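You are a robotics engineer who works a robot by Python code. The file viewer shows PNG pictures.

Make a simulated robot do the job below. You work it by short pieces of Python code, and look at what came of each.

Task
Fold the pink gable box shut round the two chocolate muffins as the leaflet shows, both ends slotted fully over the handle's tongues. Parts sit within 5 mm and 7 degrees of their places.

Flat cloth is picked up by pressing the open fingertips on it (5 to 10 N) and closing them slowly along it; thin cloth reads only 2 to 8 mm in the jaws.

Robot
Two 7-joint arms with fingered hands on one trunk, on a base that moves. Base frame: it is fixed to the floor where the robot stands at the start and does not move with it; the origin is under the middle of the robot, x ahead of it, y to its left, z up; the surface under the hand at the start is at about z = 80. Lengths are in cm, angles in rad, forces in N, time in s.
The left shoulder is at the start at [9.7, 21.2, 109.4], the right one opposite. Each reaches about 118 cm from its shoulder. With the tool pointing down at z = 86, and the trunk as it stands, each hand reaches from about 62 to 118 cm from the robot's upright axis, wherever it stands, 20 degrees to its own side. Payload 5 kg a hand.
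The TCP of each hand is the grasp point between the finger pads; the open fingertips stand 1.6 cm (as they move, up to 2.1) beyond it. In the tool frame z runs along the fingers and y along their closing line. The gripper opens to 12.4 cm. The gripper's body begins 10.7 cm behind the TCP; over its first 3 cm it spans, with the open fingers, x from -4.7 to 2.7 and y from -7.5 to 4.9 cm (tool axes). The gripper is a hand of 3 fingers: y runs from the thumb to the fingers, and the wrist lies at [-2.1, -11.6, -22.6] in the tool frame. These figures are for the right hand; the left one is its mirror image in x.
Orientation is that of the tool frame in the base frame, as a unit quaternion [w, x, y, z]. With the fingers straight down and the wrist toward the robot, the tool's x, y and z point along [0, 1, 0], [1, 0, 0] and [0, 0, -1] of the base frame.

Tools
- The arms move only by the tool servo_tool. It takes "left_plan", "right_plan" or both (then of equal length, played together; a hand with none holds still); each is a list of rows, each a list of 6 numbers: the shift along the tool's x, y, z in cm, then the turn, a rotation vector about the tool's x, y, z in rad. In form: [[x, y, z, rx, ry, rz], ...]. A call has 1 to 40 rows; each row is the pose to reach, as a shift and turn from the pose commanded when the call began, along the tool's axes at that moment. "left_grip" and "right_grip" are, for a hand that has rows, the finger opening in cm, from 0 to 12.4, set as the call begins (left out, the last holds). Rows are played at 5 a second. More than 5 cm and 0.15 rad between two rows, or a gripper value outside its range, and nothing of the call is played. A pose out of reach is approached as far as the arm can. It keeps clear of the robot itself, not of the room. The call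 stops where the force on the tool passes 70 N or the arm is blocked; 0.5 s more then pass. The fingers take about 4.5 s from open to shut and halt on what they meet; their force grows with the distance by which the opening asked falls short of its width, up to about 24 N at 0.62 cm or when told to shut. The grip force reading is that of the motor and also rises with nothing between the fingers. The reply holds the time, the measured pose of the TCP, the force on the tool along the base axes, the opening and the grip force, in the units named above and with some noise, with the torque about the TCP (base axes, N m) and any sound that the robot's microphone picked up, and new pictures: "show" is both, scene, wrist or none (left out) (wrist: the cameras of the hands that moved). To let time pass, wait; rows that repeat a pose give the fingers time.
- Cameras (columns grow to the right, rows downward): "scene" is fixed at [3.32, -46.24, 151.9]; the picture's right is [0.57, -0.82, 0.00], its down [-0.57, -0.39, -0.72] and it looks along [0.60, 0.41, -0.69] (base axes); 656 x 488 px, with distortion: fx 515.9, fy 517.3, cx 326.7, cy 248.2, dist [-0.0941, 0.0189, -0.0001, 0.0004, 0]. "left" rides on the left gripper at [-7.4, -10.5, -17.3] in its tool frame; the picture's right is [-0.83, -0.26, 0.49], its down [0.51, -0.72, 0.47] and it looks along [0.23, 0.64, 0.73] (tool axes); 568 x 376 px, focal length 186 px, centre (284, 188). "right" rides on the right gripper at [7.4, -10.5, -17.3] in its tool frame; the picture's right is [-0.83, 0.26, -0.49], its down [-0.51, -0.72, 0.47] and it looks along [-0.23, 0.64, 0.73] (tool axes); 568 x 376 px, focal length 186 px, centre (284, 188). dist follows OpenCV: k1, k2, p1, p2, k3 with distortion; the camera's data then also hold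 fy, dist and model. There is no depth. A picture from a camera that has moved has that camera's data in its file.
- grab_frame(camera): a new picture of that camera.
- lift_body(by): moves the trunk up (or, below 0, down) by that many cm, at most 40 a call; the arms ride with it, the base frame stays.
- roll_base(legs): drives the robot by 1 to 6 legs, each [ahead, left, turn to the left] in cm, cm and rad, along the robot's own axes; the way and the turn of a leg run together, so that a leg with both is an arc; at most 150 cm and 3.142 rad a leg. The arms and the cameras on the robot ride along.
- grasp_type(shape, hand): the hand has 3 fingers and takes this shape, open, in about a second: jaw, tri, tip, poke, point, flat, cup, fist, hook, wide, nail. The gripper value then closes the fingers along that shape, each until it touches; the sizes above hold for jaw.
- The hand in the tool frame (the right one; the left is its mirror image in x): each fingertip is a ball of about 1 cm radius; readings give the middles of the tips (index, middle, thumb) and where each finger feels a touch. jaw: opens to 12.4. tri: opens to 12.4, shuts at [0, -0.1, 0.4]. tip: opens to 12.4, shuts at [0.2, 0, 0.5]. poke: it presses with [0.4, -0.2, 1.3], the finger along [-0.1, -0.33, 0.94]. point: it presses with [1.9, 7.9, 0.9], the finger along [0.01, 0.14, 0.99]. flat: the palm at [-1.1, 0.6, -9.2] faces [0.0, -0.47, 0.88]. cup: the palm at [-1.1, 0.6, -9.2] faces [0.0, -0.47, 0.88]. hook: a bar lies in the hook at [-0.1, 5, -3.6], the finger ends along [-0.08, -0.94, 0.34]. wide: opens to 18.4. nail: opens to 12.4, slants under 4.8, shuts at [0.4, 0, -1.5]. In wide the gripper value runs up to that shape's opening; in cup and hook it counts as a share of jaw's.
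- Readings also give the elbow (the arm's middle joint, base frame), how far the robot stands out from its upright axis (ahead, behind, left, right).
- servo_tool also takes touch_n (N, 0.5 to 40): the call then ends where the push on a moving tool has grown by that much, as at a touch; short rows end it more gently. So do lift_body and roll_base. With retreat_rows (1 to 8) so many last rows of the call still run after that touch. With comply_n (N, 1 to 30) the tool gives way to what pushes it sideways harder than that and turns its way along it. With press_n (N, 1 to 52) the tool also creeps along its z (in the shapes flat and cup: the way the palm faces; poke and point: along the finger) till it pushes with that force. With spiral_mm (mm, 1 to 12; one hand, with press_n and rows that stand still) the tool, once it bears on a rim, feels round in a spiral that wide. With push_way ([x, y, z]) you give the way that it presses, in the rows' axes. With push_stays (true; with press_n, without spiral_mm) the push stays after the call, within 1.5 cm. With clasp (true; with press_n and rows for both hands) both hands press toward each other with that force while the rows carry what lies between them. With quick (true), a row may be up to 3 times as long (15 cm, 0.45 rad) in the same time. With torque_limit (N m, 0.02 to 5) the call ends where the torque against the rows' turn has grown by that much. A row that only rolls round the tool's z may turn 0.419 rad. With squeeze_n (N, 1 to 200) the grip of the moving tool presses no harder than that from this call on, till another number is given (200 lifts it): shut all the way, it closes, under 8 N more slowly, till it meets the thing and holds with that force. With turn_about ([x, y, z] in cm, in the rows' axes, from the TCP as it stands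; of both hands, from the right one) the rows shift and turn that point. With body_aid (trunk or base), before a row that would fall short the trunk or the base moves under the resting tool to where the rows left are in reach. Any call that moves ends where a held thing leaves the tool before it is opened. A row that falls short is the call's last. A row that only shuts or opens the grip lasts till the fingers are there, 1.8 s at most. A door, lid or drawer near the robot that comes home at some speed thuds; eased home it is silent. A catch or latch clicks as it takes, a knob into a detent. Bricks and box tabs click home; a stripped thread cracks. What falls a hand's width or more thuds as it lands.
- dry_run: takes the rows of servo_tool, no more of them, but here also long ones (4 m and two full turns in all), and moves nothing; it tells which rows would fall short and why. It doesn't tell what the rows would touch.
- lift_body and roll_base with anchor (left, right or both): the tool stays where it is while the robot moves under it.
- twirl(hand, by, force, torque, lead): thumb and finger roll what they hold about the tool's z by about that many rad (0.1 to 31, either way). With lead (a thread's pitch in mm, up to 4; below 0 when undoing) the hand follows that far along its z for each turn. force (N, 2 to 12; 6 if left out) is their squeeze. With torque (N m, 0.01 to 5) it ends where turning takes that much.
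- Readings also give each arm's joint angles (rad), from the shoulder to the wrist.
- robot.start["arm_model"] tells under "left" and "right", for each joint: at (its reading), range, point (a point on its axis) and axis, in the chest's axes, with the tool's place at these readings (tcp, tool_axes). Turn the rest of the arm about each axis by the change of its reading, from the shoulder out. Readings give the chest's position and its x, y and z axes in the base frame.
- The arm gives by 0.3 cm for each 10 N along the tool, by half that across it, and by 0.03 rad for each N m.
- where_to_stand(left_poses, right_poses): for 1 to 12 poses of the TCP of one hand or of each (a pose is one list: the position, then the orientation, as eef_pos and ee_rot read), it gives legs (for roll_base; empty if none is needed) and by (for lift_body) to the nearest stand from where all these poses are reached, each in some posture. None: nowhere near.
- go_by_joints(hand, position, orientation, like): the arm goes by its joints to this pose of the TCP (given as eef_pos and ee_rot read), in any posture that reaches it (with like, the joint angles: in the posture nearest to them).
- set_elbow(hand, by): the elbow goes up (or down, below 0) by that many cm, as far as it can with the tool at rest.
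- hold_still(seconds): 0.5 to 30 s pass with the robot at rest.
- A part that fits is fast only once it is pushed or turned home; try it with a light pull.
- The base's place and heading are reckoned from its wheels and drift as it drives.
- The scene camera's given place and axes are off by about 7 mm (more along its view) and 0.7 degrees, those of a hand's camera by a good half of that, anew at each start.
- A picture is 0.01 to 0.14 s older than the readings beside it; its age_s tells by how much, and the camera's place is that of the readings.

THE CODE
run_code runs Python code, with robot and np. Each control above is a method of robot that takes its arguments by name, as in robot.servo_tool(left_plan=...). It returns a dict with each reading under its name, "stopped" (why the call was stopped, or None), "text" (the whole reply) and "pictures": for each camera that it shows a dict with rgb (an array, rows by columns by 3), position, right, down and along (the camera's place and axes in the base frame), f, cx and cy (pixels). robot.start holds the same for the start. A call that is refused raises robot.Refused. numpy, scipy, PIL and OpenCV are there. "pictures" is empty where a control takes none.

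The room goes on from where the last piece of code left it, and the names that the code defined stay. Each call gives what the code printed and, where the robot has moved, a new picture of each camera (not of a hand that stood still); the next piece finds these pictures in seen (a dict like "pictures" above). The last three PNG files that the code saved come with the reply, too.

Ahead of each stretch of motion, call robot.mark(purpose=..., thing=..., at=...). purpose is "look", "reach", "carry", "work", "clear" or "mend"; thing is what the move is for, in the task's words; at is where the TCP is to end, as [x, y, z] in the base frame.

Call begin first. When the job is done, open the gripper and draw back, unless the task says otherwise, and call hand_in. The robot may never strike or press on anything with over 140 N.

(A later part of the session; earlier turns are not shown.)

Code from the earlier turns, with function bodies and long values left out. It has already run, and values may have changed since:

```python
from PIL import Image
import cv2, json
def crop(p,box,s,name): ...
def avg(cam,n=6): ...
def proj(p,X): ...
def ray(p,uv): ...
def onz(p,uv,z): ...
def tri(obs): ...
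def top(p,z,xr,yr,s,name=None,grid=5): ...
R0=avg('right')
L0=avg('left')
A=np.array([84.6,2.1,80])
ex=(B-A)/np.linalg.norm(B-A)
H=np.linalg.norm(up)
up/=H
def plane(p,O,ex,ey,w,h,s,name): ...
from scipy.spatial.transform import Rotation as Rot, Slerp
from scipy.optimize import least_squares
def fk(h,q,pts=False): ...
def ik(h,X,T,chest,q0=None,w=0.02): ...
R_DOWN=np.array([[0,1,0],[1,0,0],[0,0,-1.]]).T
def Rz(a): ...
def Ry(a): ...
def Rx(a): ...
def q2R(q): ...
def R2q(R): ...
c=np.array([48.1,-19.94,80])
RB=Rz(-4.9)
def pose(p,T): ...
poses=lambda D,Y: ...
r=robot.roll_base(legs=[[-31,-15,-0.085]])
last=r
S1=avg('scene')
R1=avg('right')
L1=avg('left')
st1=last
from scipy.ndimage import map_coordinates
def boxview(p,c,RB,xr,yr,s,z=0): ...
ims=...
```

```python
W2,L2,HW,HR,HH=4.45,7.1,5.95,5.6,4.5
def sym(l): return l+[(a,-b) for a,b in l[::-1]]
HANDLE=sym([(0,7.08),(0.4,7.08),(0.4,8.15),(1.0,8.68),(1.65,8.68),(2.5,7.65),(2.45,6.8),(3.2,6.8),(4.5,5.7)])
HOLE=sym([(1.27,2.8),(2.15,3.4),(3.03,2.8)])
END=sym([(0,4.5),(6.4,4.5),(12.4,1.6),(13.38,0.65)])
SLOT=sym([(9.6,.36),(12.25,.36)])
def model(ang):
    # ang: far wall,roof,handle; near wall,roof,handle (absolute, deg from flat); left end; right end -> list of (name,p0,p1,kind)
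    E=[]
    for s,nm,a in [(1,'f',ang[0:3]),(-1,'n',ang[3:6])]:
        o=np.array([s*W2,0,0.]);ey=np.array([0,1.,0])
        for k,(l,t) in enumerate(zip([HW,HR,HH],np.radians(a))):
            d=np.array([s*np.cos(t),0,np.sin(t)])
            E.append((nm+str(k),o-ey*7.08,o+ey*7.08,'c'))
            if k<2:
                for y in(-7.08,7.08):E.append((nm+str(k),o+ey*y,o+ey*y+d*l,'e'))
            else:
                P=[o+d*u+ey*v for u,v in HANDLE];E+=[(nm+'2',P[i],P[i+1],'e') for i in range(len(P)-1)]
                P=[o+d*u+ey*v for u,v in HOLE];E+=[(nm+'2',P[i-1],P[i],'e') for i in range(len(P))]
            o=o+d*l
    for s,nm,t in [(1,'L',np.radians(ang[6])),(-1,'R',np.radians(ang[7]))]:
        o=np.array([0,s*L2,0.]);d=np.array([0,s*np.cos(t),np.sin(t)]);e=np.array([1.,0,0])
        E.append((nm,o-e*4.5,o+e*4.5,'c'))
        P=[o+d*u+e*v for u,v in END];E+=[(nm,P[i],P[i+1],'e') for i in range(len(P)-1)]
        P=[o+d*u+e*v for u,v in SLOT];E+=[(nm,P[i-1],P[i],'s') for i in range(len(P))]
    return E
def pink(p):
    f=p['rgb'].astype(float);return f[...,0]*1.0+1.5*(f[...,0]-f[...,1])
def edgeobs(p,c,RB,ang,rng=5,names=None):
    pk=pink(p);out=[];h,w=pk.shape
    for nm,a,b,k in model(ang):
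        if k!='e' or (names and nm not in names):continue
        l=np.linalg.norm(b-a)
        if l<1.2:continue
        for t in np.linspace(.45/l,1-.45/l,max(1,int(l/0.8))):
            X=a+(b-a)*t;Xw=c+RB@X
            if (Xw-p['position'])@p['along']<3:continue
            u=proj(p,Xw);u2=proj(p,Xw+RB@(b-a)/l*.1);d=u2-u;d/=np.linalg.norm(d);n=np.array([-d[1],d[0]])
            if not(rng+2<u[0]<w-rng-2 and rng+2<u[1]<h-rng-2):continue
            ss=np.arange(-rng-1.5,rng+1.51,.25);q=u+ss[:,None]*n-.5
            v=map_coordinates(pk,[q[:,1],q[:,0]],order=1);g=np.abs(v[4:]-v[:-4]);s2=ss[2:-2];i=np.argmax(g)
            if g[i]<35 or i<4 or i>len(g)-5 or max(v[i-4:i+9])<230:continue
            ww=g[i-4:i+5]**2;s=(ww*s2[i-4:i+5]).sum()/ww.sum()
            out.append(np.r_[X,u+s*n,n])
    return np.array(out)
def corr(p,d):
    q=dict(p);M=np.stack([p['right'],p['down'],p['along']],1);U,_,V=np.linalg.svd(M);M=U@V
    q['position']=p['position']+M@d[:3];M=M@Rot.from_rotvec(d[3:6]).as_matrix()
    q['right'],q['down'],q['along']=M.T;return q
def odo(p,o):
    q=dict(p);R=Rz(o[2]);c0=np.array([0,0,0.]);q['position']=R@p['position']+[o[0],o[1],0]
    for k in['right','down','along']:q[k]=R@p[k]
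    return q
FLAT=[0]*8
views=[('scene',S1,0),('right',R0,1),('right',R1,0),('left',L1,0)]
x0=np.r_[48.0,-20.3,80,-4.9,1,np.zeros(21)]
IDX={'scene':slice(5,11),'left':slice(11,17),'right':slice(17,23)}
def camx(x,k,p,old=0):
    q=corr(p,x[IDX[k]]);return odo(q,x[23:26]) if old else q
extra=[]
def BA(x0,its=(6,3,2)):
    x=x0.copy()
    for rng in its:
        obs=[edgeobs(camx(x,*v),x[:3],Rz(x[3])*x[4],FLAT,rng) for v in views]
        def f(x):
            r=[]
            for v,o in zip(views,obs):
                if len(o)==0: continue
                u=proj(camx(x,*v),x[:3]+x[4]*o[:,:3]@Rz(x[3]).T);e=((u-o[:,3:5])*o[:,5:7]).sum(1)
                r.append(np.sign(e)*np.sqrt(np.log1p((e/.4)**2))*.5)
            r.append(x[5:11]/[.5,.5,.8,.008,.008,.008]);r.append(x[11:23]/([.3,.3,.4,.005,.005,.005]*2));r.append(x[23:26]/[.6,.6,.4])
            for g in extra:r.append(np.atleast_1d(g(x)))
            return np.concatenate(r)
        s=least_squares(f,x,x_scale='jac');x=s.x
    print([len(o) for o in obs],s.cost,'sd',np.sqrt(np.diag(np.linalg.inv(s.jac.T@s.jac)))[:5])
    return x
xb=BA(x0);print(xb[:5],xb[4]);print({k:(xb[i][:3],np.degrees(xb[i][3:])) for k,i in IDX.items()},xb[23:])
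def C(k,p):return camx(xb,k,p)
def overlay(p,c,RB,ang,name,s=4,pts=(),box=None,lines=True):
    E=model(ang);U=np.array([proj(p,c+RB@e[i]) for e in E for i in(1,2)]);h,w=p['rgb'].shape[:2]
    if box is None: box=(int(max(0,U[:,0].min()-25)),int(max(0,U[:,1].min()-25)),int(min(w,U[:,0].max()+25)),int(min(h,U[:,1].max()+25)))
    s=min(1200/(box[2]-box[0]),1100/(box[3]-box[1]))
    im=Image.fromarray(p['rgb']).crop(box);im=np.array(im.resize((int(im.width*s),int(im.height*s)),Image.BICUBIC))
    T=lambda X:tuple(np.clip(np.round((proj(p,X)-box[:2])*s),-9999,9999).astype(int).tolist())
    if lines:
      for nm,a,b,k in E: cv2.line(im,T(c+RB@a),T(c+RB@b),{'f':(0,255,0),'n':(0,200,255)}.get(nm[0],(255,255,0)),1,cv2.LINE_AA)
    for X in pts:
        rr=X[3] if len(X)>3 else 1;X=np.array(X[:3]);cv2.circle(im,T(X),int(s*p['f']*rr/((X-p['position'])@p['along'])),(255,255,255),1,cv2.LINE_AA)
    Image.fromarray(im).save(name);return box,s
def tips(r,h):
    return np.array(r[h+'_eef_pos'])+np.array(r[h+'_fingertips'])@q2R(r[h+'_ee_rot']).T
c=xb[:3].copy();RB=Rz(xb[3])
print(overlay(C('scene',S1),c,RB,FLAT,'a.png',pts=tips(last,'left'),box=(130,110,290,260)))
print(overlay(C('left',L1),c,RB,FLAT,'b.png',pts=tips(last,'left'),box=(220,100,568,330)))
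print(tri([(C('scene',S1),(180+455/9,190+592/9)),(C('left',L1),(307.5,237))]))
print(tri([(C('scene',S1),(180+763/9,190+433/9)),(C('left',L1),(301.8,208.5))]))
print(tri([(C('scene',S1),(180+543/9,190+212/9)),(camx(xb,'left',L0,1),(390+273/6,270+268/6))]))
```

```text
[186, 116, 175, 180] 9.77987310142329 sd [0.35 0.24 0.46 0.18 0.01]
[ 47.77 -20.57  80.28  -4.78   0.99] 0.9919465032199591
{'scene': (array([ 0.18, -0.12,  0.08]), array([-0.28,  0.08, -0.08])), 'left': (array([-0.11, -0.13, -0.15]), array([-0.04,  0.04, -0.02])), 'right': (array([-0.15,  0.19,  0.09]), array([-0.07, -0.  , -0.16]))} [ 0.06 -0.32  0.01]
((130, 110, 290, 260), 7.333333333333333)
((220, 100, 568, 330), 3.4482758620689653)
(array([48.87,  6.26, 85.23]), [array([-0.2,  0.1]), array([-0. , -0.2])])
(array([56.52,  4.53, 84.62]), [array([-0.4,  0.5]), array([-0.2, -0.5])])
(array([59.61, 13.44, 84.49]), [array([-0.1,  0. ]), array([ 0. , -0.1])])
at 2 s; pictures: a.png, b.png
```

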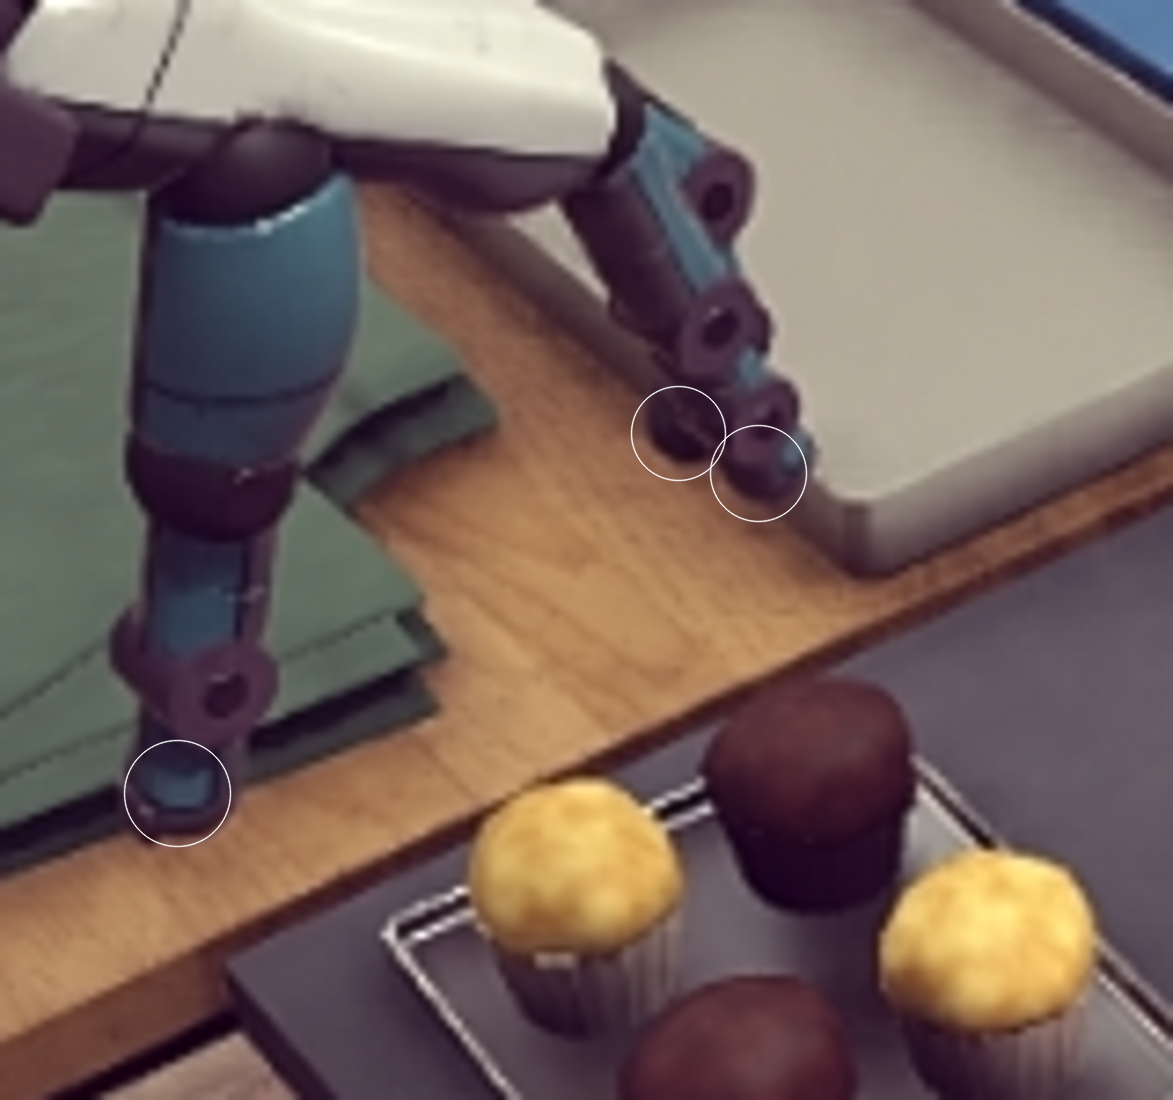

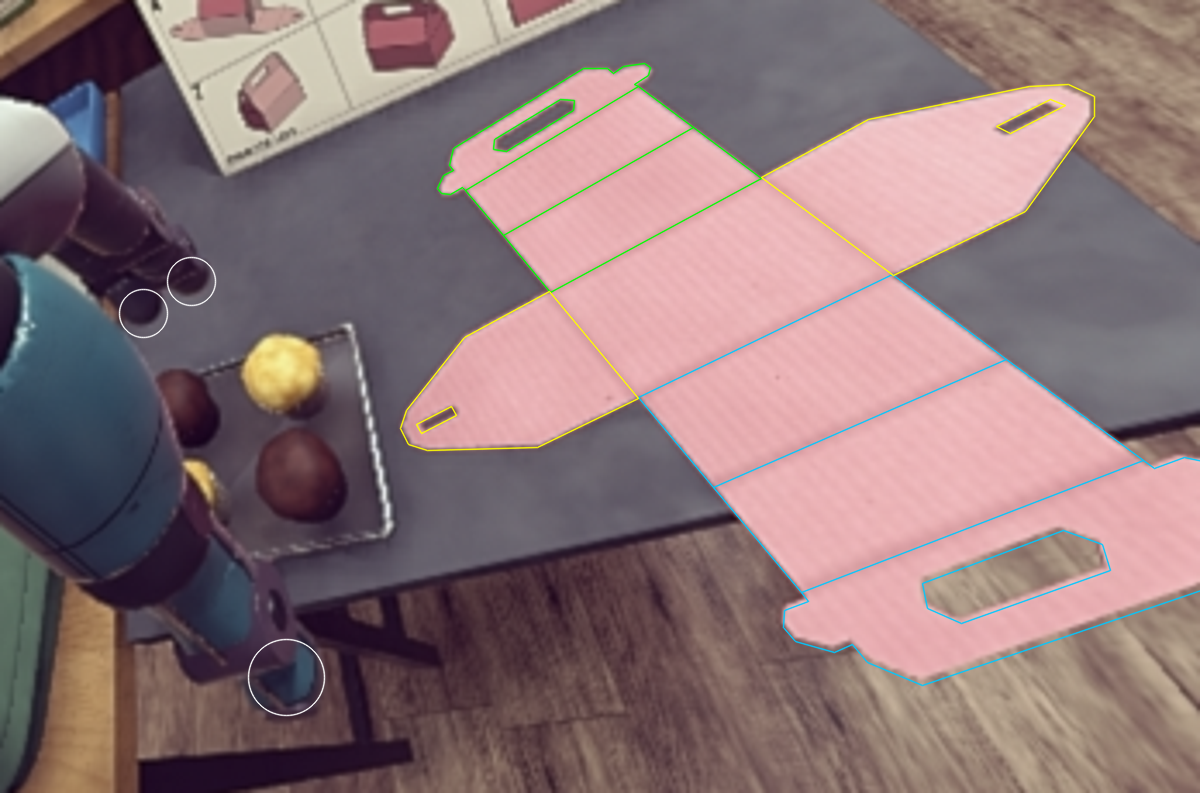

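```python
from scipy.interpolate import PchipInterpolator
CMD={}
def sync(r,hs=('left','right')):
    for h in hs: CMD[h]=(np.array(r[h+'_eef_pos'],float),q2R(r[h+'_ee_rot']))
sync(last)
def path(h,wps,v=4.0,w=0.12,n=None,start=None):
    p0,R0_=start or CMD[h];P=[p0]+[np.array(a,float) for a,_ in wps];Rs=[R0_]+[b for _,b in wps]
    d=[max(np.linalg.norm(P[i+1]-P[i])/v,Rot.from_matrix(Rs[i].T@Rs[i+1]).magnitude()/w,1e-3) for i in range(len(wps))]
    s=np.r_[0,np.cumsum(d)];N=n or max(1,int(np.ceil(s[-1])));t=np.linspace(0,s[-1],N+1)[1:]
    pp=PchipInterpolator(s,np.array(P))(t);rr=Slerp(s,Rot.from_matrix(Rs))(np.clip(t,0,s[-1])).as_matrix()
    return list(zip(pp,rr))
def rows(h,ps):
    p0,R=CMD[h];return [np.r_[R.T@(p-p0),Rot.from_matrix(R.T@T).as_rotvec()].tolist() for p,T in ps]
def brief(r,hs):
    known=('left_','right_','time','trunk','robot x','stands','chest')
    print('t',r['time'],'stopped',r['stopped'],[l for l in r['text'].split('\n') if not l.startswith(known) or 'touch' in l])
    for h in hs: print(' ',h,'pos',r[h+'_eef_pos'],'box',RB.T@(np.array(r[h+'_eef_pos'])-c),'F',r[h+'_wrist_force'],'M',r[h+'_moment'],'gap',r[h+'_finger_gap'],'gf',r[h+'_gripper_force'],'tips',r[h+'_fingertips'],'q',r[h+'_joint angles'])
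LOG=[]
def play(left=None,right=None,dry=False,**kw):
    global last
    pl={h:list(p) for h,p in(('left',left),('right',right)) if p is not None};n=max(map(len,pl.values()))
    for h in pl: pl[h]+= [pl[h][-1]]*(n-len(pl[h]))
    a={h+'_plan':rows(h,p) for h,p in pl.items()}
    if dry:
        t=robot.dry_run(**a)['text'];print('dry',n,t);return t
    r=robot.servo_tool(**a,**kw);last=r;LOG.append(r)
    for h in pl:
        p,T=pl[h][-1]
        if r['stopped'] or 'press_n' in kw or 'comply_n' in kw or np.linalg.norm(p-r[h+'_eef_pos'])>0.5: sync(r,[h]);print('  resync',h,np.array(r[h+'_eef_pos'])-p)
        else: CMD[h]=(p,T)
    brief(r,pl);return r
def Bx(x,y,z):return c+RB@np.array([x,y,z],float)
def mark(purpose,thing,at):robot.mark(purpose=purpose,thing=thing,at=[round(float(a),1) for a in at])
MA=np.array([49.2,6.7]);MB=np.array([59.45,13.3])
TA=Rz(-78)@R_DOWN
ps=path('left',[([48.5,6.5,96],Rz(-66)@R_DOWN),([*MA,90],TA)])
t=play(left=ps,dry=True)
```

```text
dry 11 every row is in reach
left fingertips at the last pose, as now bent (base frame): [[50.1, -0.2, 89.4], [52.5, 0.3, 89.3], [48.0, 14.0, 89.6]]
at 2 s; pictures: scene
```

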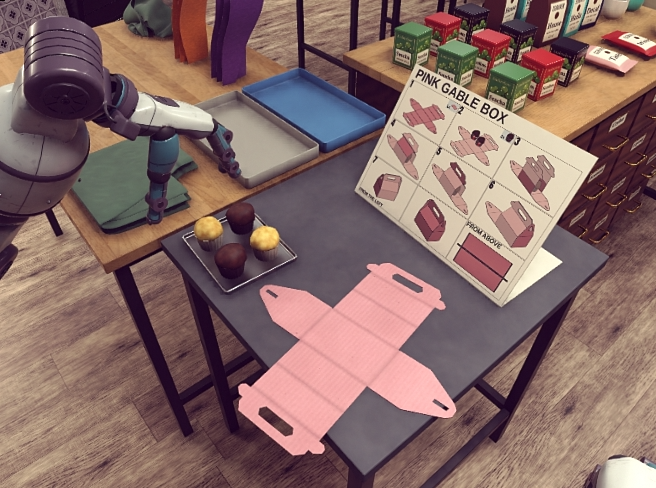

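```python
gA=np.r_[MA,0]-0.2*TA[:,0]
mark('reach','first chocolate muffin',gA+[0,0,83.8])
r=play(left=path('left',[([48.5,6.5,96],Rz(-66)@R_DOWN),(gA+[0,0,89.5],TA)]),left_grip=8.2)
S2=avg('scene',3);L2=avg('left',4);st2=r
L2img=L2;L2=7.1
views.append(('left',L2img,0));xb=BA(xb);print(xb[:5],xb[4]);c=xb[:3].copy();RB=Rz(xb[3])
muf=[(*MA,84.7,3),(*MB,84.7,3)]
print(overlay(C('scene',S2),c,RB,FLAT,'a.png',pts=list(tips(r,'left'))+muf,box=(150,130,320,300)))
print(overlay(C('left',L2img),c,RB,FLAT,'b.png',pts=list(tips(r,'left'))+muf,box=(200,60,480,330)))
```

```text
resync left [ 0.47  0.18 -0.22]
t 4.7 stopped None ["left joints allow a turn about the tool's z of: [2.269, -3.491]"]
  left pos [49.47, 6.84, 89.28] box [-0.59 27.46  9.  ] F [0.6, 0.3, 0.2] M [-0.05, -0.02, 0.02] gap 8.03 gf 0.0 tips [[-0.79, 5.03, 0.53], [1.59, 5.08, 0.51], [0.06, -5.24, 0.33]] q [1.574, 0.754, -0.518, 1.566, 1.527, -1.634, -0.71]
[186, 116, 175, 180, 147] 14.091328685898684 sd [0.08 0.08 0.26 0.17 0.  ]
[ 47.63 -20.54  80.58  -4.77   0.99] 0.9854001754664997
((150, 130, 320, 300), 6.470588235294118)
((200, 60, 480, 330), 4.074074074074074)
at 5 s; pictures: scene, right, left, a.png, b.png
```

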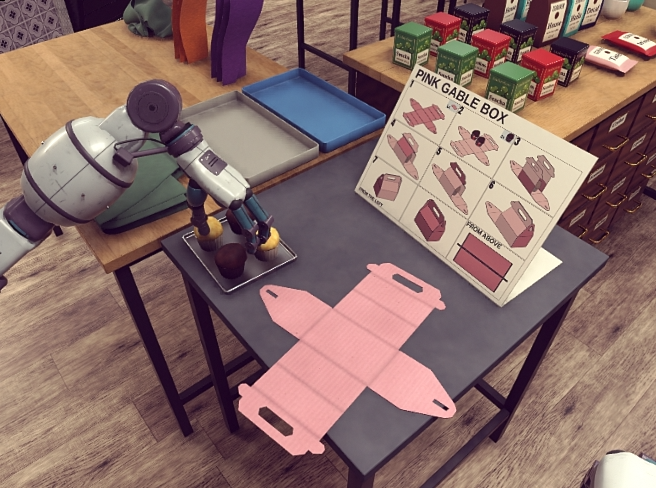

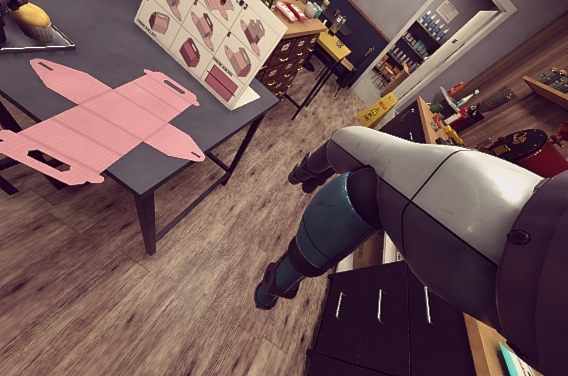

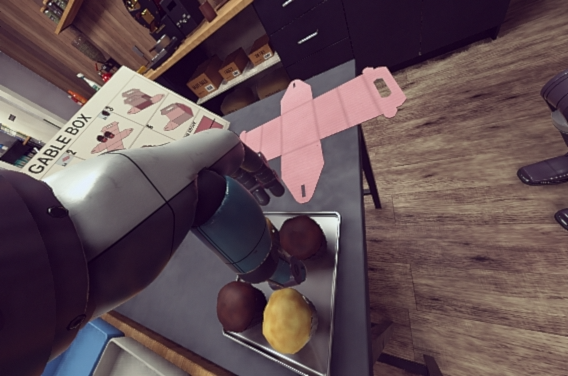

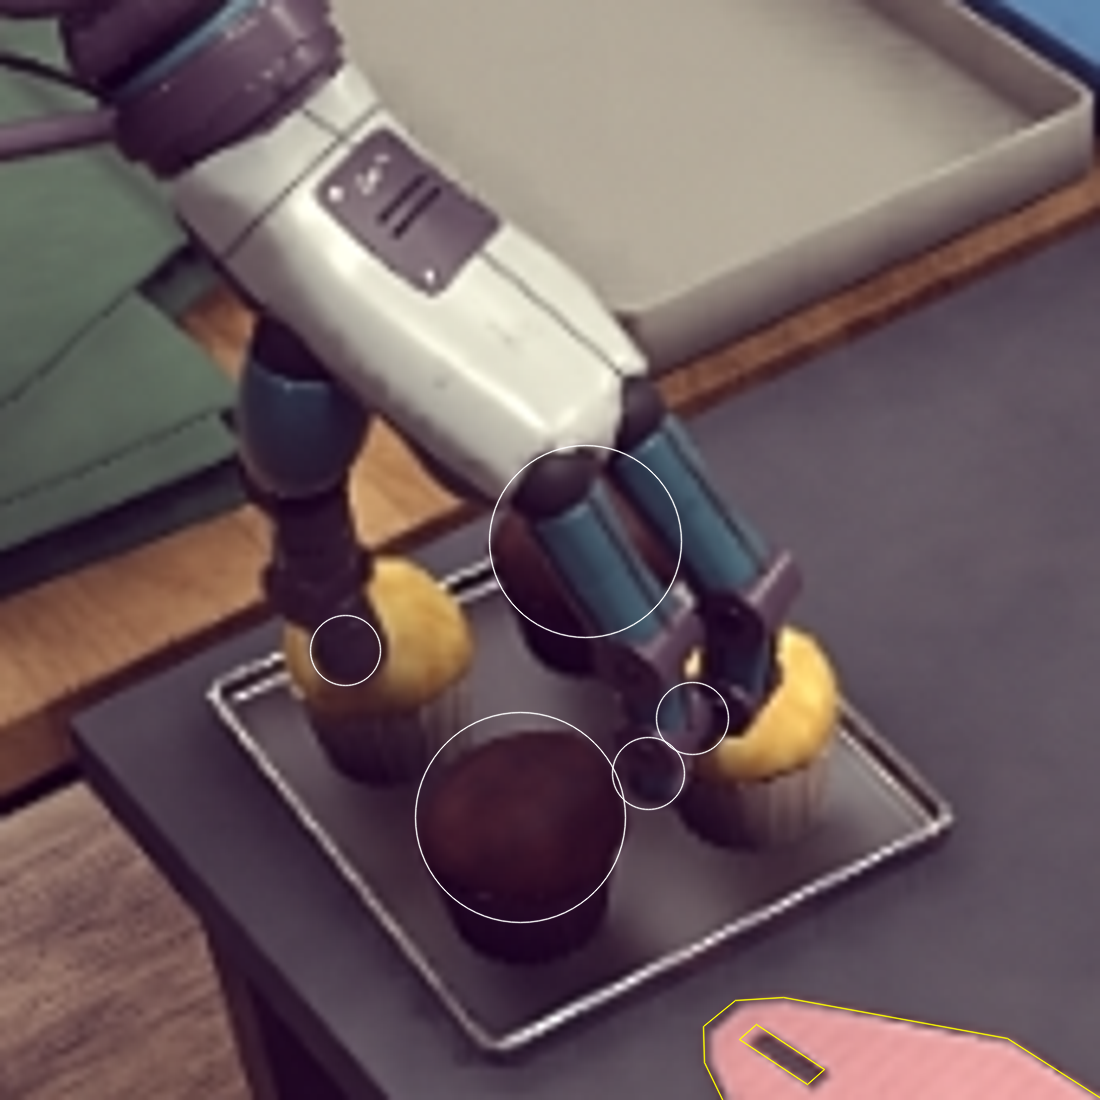

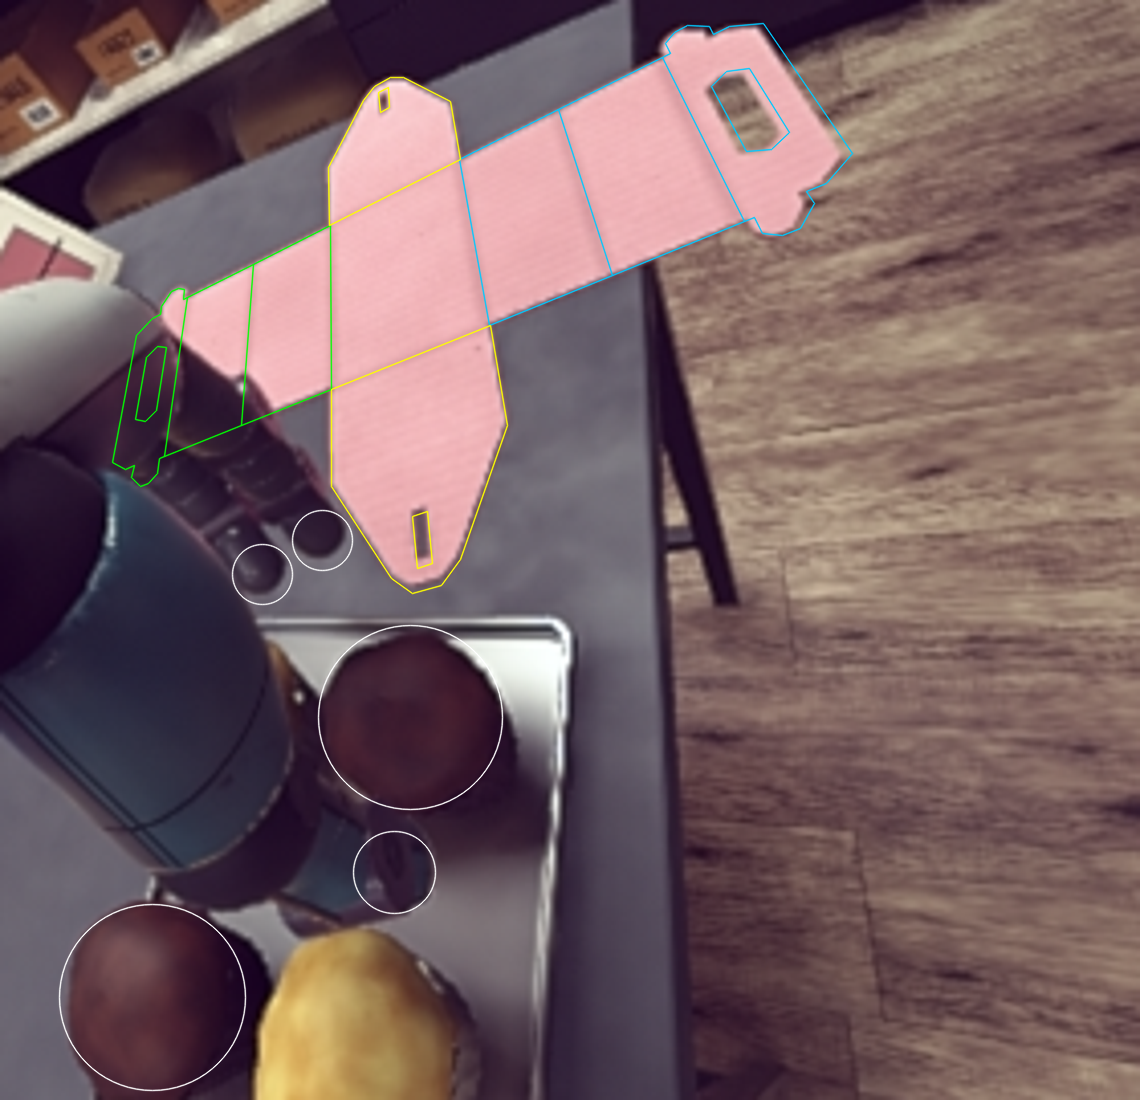

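```python
def camM(p):
    M=np.stack([p['right'],p['down'],p['along']],1);U,_,V=np.linalg.svd(M);return U@V
CT={}
for h in('left','right'):
    p=robot.start['pictures'][h];R=q2R(robot.start[h+'_ee_rot']);CT[h]=(R.T@(p['position']-robot.start[h+'_eef_pos']),R.T@camM(p))
def tcp_from(h,p):
    R=camM(p)@CT[h][1].T;return p['position']-R@CT[h][0],R
print(CT['left'][0],tcp_from('left',L1)[0],st1['left_eef_pos'],tcp_from('left',L2img)[0],st2['left_eef_pos'])
MA=np.array([49.1,6.75]);gA=np.r_[MA,0]-0.2*TA[:,0]
r=play(left=path('left',[(gA+[0,0,83.9],TA)],v=1.5),touch_n=6)
if not r['stopped']:
    r=play(left=[CMD['left']]*6,left_grip=0,squeeze_n=4.5)
print(r['text'])
```

```text
[ -7.31 -10.31 -17.19] [ 41.57   3.41 105.81] [41.58, 3.47, 105.82] [49.44  7.   89.38] [49.47, 6.84, 89.28]
t 7.2 stopped None ["left joints allow a turn about the tool's z of: [2.443, -3.491]"]
  left pos [48.75, 6.75, 83.91] box [-1.16 27.29  3.33] F [0.1, -0.1, -0.4] M [-0.01, -0.04, 0.04] gap 8.03 gf 0.2 tips [[-0.79, 5.03, 0.53], [1.59, 5.08, 0.51], [0.06, -5.24, 0.33]] q [1.485, 0.764, -0.518, 1.592, 1.496, -1.567, -0.733]
t 9.8 stopped None ['left_touch: [[-0.42, 2.53, 0.31], [1.19, 2.5, 0.34], [-0.11, -2.76, 0.18]]', "left joints allow a turn about the tool's z of: [2.443, -3.491]"]
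  left pos [48.76, 6.76, 83.9] box [-1.15 27.3   3.32] F [-0.7, 0.4, 0.1] M [-0.05, 0.03, 0.01] gap 4.89 gf 4.6 tips [[-0.85, 3.21, 0.43], [1.62, 3.28, 0.44], [0.0, -3.64, 0.25]] q [1.485, 0.764, -0.518, 1.592, 1.496, -1.567, -0.733]
time: 9.8
left_eef_pos: [48.76, 6.76, 83.9]
left_ee_rot: [0.0, 0.994, 0.107, 0.0]
left_wrist_force: [-0.7, 0.4, 0.1]
left_mean force: [0.01, -0.14, 0.17]
left_moment: [-0.05, 0.03, 0.01]
left_finger_gap: 4.89
left_gripper_force: 4.6
left_shape: jaw
left_fingertips: [[-0.85, 3.21, 0.43], [1.62, 3.28, 0.44], [0.0, -3.64, 0.25]]
left_touch: [[-0.42, 2.53, 0.31], [1.19, 2.5, 0.34], [-0.11, -2.76, 0.18]]
left_joint angles: [1.485, 0.764, -0.518, 1.592, 1.496, -1.567, -0.733]
left_elbow: [11.85, 35.49, 88.26]
right_eef_pos: [23.01, -56.4, 107.44]
right_ee_rot: [-0.001, 0.736, 0.677, 0.0]
right_wrist_force: [-0.7, -0.6, 0.1]
right_mean force: [0.15, 0.28, -0.07]
right_moment: [-0.02, 0.01, 0.0]
right_finger_gap: 12.36
right_gripper_force: 0.0
right_shape: jaw
right_fingertips: [[0.9, 7.03, 0.38], [-1.54, 7.2, 0.48], [0.04, -7.18, 0.24]]
right_joint angles: [1.543, 1.274, -0.265, 2.26, -1.782, 1.766, -2.395]
right_elbow: [-13.51, -82.4, 103.38]
left joints allow a turn about the tool's z of: [2.443, -3.491]
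trunk travel left (down, up): [-28.3, 28.0]
robot x, y, heading: [-31.91, -13.86, -0.083]
stands out: [83.5, 29.6, 62.4, 76.0]
chest position: [-23.49, -14.54, 110.64]
chest axes: [[0.8084, -0.068, -0.5847], [0.0838, 0.9965, 0.0], [0.5826, -0.049, 0.8113]]
at 10 s; pictures: scene, left
```

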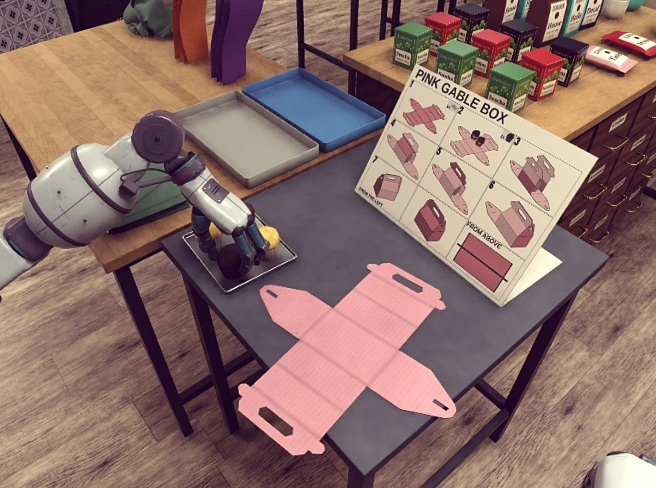

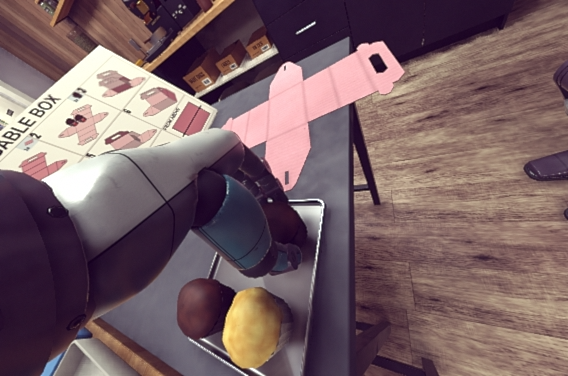

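```python
sync(last)
def mcen(r,h='left'):
    P=np.array(r[h+'_touch'])[:,:2];s=np.linalg.solve(np.c_[2*P,np.ones(3)],(P**2).sum(1));return np.r_[s[:2],0],np.sqrt(s[2]+s[:2]@s[:2])
off,rad=mcen(last);print(off,rad)
TP=Rz(-60)@R_DOWN
pl=Bx(0,-3.45,0)-TP@off;pl[2]=0
mark('carry','first chocolate muffin',pl+[0,0,83.7])
p0=CMD['left'][0]
r=play(left=path('left',[(p0+[0,-0.3,3.5],TA),(p0+[-.3,-6,6],TA),(pl+[0.2,4,88.5],TP),(pl+[0,0,85.3],TP)],v=2.5))
S3=avg('scene',3);L3=avg('left',4)
views.append(('left',L3,0));xb=BA(xb,(3,2));print(xb[:5],xb[4]);c=xb[:3].copy();RB=Rz(xb[3])
print({k:(xb[i][:3],np.degrees(xb[i][3:])) for k,i in IDX.items()},xb[23:])
print(overlay(C('scene',S3),c,RB,FLAT,'a.png',pts=list(tips(r,'left'))))
print(overlay(C('left',L3),c,RB,FLAT,'b.png',pts=list(tips(r,'left'))))
```

```text
[ 0.34 -0.08  0.  ] 2.7172185634648414
t 13.3 stopped None ['left_touch: [[-0.53, 2.4, 0.32], [1.16, 2.44, 0.29], [-0.04, -2.61, 0.26]]', "left joints allow a turn about the tool's z of: [2.967, -2.967]"]
  left pos [47.19, -24.3, 85.25] box [-0.13 -3.79  4.67] F [0.6, -0.1, -0.6] M [0.02, 0.02, -0.02] gap 4.8 gf 4.6 tips [[-0.82, 3.07, 0.38], [1.62, 3.28, 0.44], [0.02, -3.52, 0.35]] q [1.616, 0.386, -0.784, 1.7, 1.04, -1.457, -0.017]
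[186, 116, 175, 180, 147, 111] 17.9212462002584 sd [0.04 0.03 0.24 0.06 0.  ]
[ 47.66 -20.61  80.48  -4.71   0.99] 0.9879530490281109
{'scene': (array([ 0.21, -0.12,  0.2 ]), array([-0.28,  0.04, -0.13])), 'left': (array([-0.14, -0.12, -0.1 ]), array([-0.09,  0.23, -0.19])), 'right': (array([-0.16,  0.13,  0.09]), array([-0.03, -0.03, -0.2 ]))} [-0.09 -0.37  0.02]
((211, 236, 483, 482), 4.411764705882353)
((158, 114, 568, 376), 2.926829268292683)
at 13 s; pictures: scene, left, a.png, b.png
```

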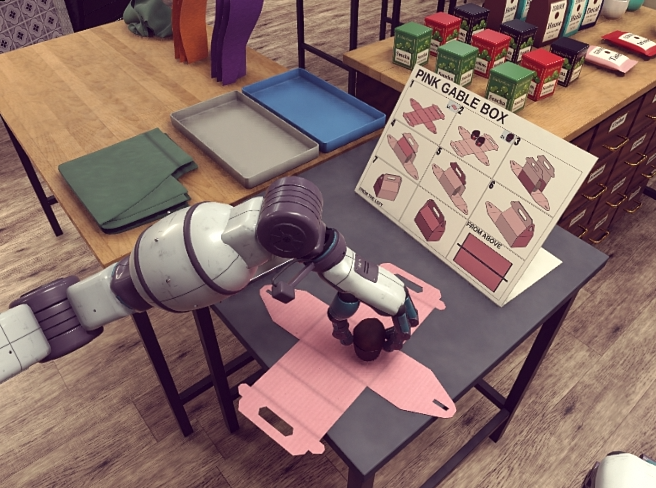

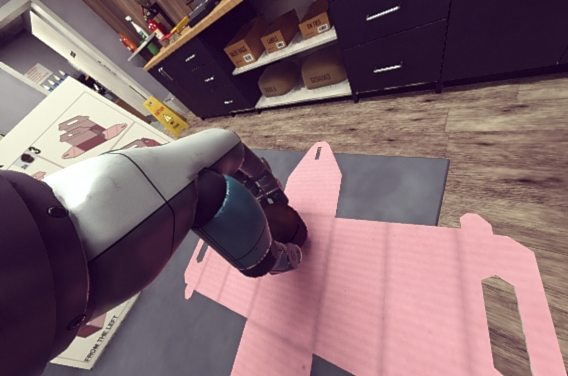

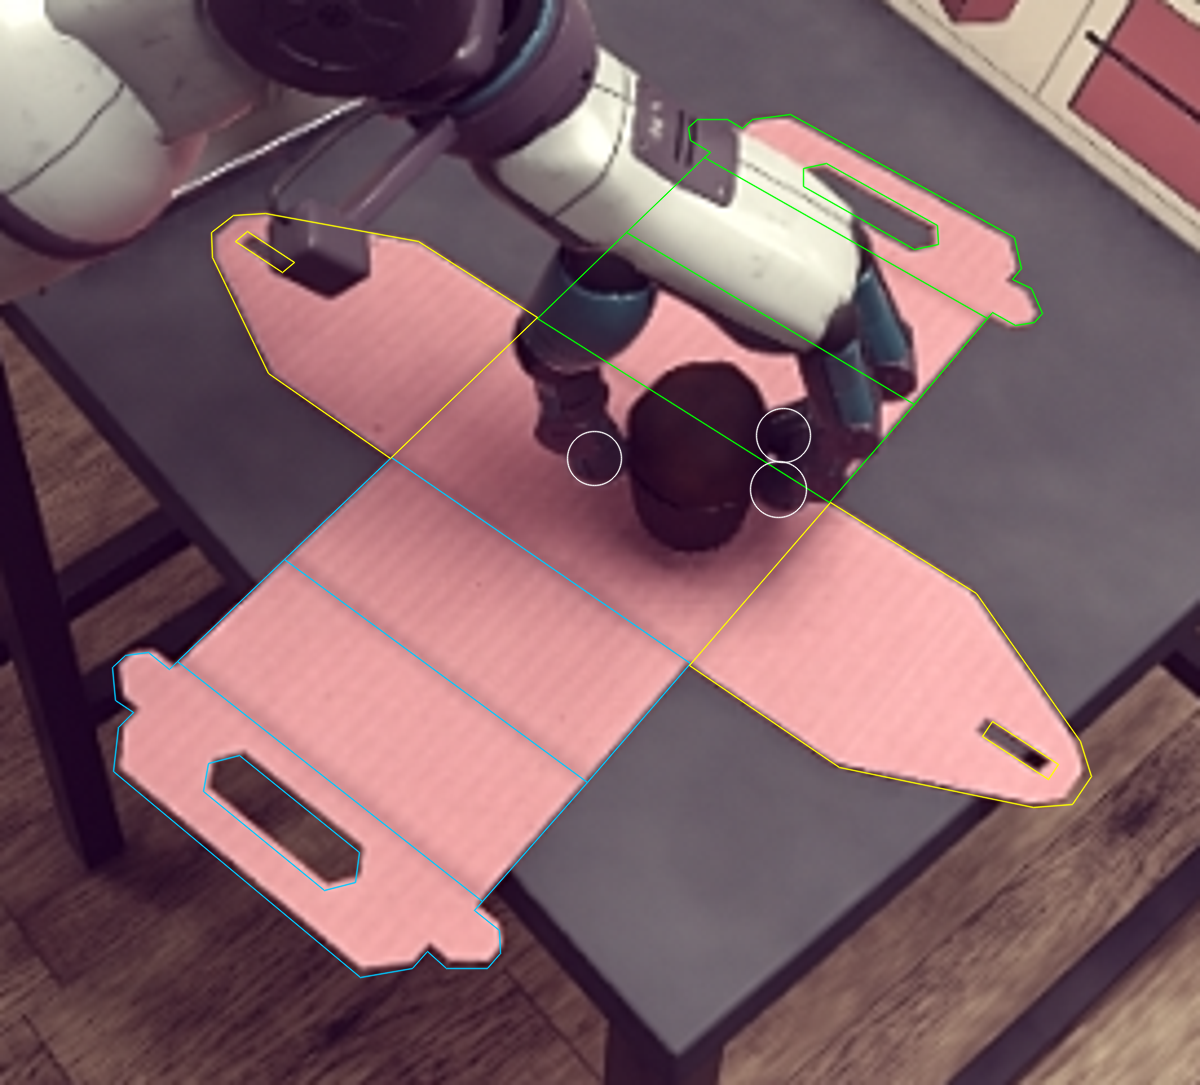

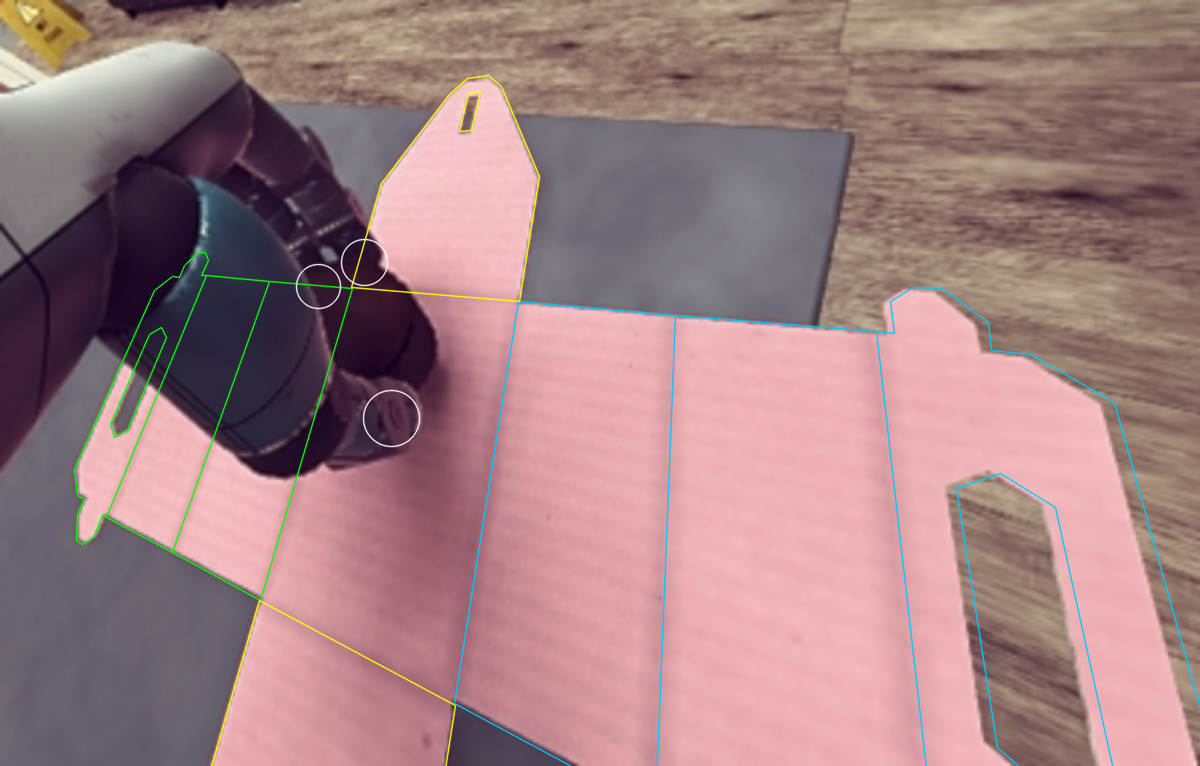

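```python
off,rad=mcen(last);pl=Bx(0,-3.45,0)-TP@off;pl[2]=0
r=play(left=path('left',[(pl+[0,0,84.5],TP),(pl+[0,0,83.3],TP)],v=0.2),touch_n=1.5)
```

```text
resync left [-0.09  0.01  0.48]
t 15.7 stopped stopped in row 10 (left hand): the force on the tool changed by as much as was asked; the commanded pose now lies on the row's line, as far along as the tool got ['left_touch: [[-0.5, 2.28, 0.34], [1.13, 2.29, 0.37], [-0.01, -2.55, 0.31]]', "left joints allow a turn about the tool's z of: [2.967, -1.396]", "stopped in row 10 (left hand): the force on the tool changed by as much as was asked; the commanded pose now lies on the row's line, as far along as the tool got"]
  left pos [46.98, -24.26, 83.78] box [-0.38 -3.69  3.3 ] F [0.2, 0.3, -0.6] M [0.01, 0.01, -0.04] gap 4.33 gf 4.3 tips [[-0.83, 2.98, 0.48], [1.55, 3.18, 0.47], [-0.01, -3.41, 0.45]] q [1.595, 0.389, -0.789, 1.702, 1.028, -1.438, -0.024]
at 16 s; pictures: scene, left
```

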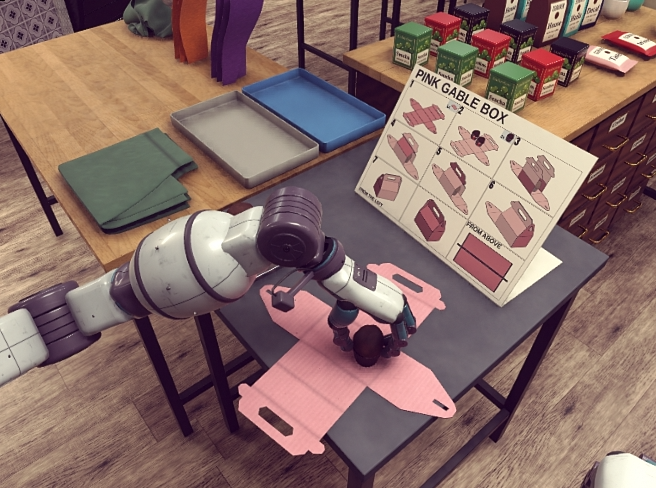

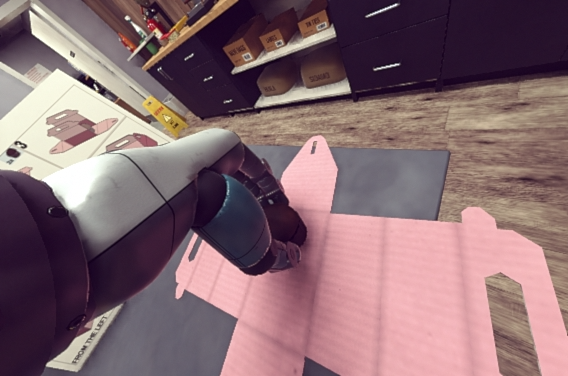

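```python
SC=0.988
def mufwire(im,T,ctr,col=(0,255,255)):
    th=np.linspace(0,2*np.pi,40)
    for z,rr in[(0,2.0),(3.3,2.65),(4.3,2.9)]:
        cv2.polylines(im,[np.array([T(np.array([ctr[0]+rr*np.cos(t),ctr[1]+rr*np.sin(t),ctr[2]+z])) for t in th])],True,col,1,cv2.LINE_AA)
def ovm(p,ctrs,name,box):
    b,s=overlay(p,c,RB*SC,FLAT,name,box=box);im=np.array(Image.open(name))
    im=(255*(im/255.)**0.6).astype(np.uint8)
    T=lambda X:np.round((proj(p,X)-b[:2])*s).astype(int)
    for k in ctrs:mufwire(im,T,k)
    Image.fromarray(im).save(name)
S4=avg('scene',6);L4=avg('left',4)
ovm(C('scene',S4),[Bx(0,-3.45,0)],'a.png',(325,305,415,395))
ovm(C('left',L4),[Bx(0,-3.45,0)],'b.png',(250,180,340,280))
ovm(C('scene',S1),[(*MA,80.6),(*MB,80.6)],'c.png',(185,190,285,290))
```

```text
at 16 s; pictures: a.png, b.png, c.png
```

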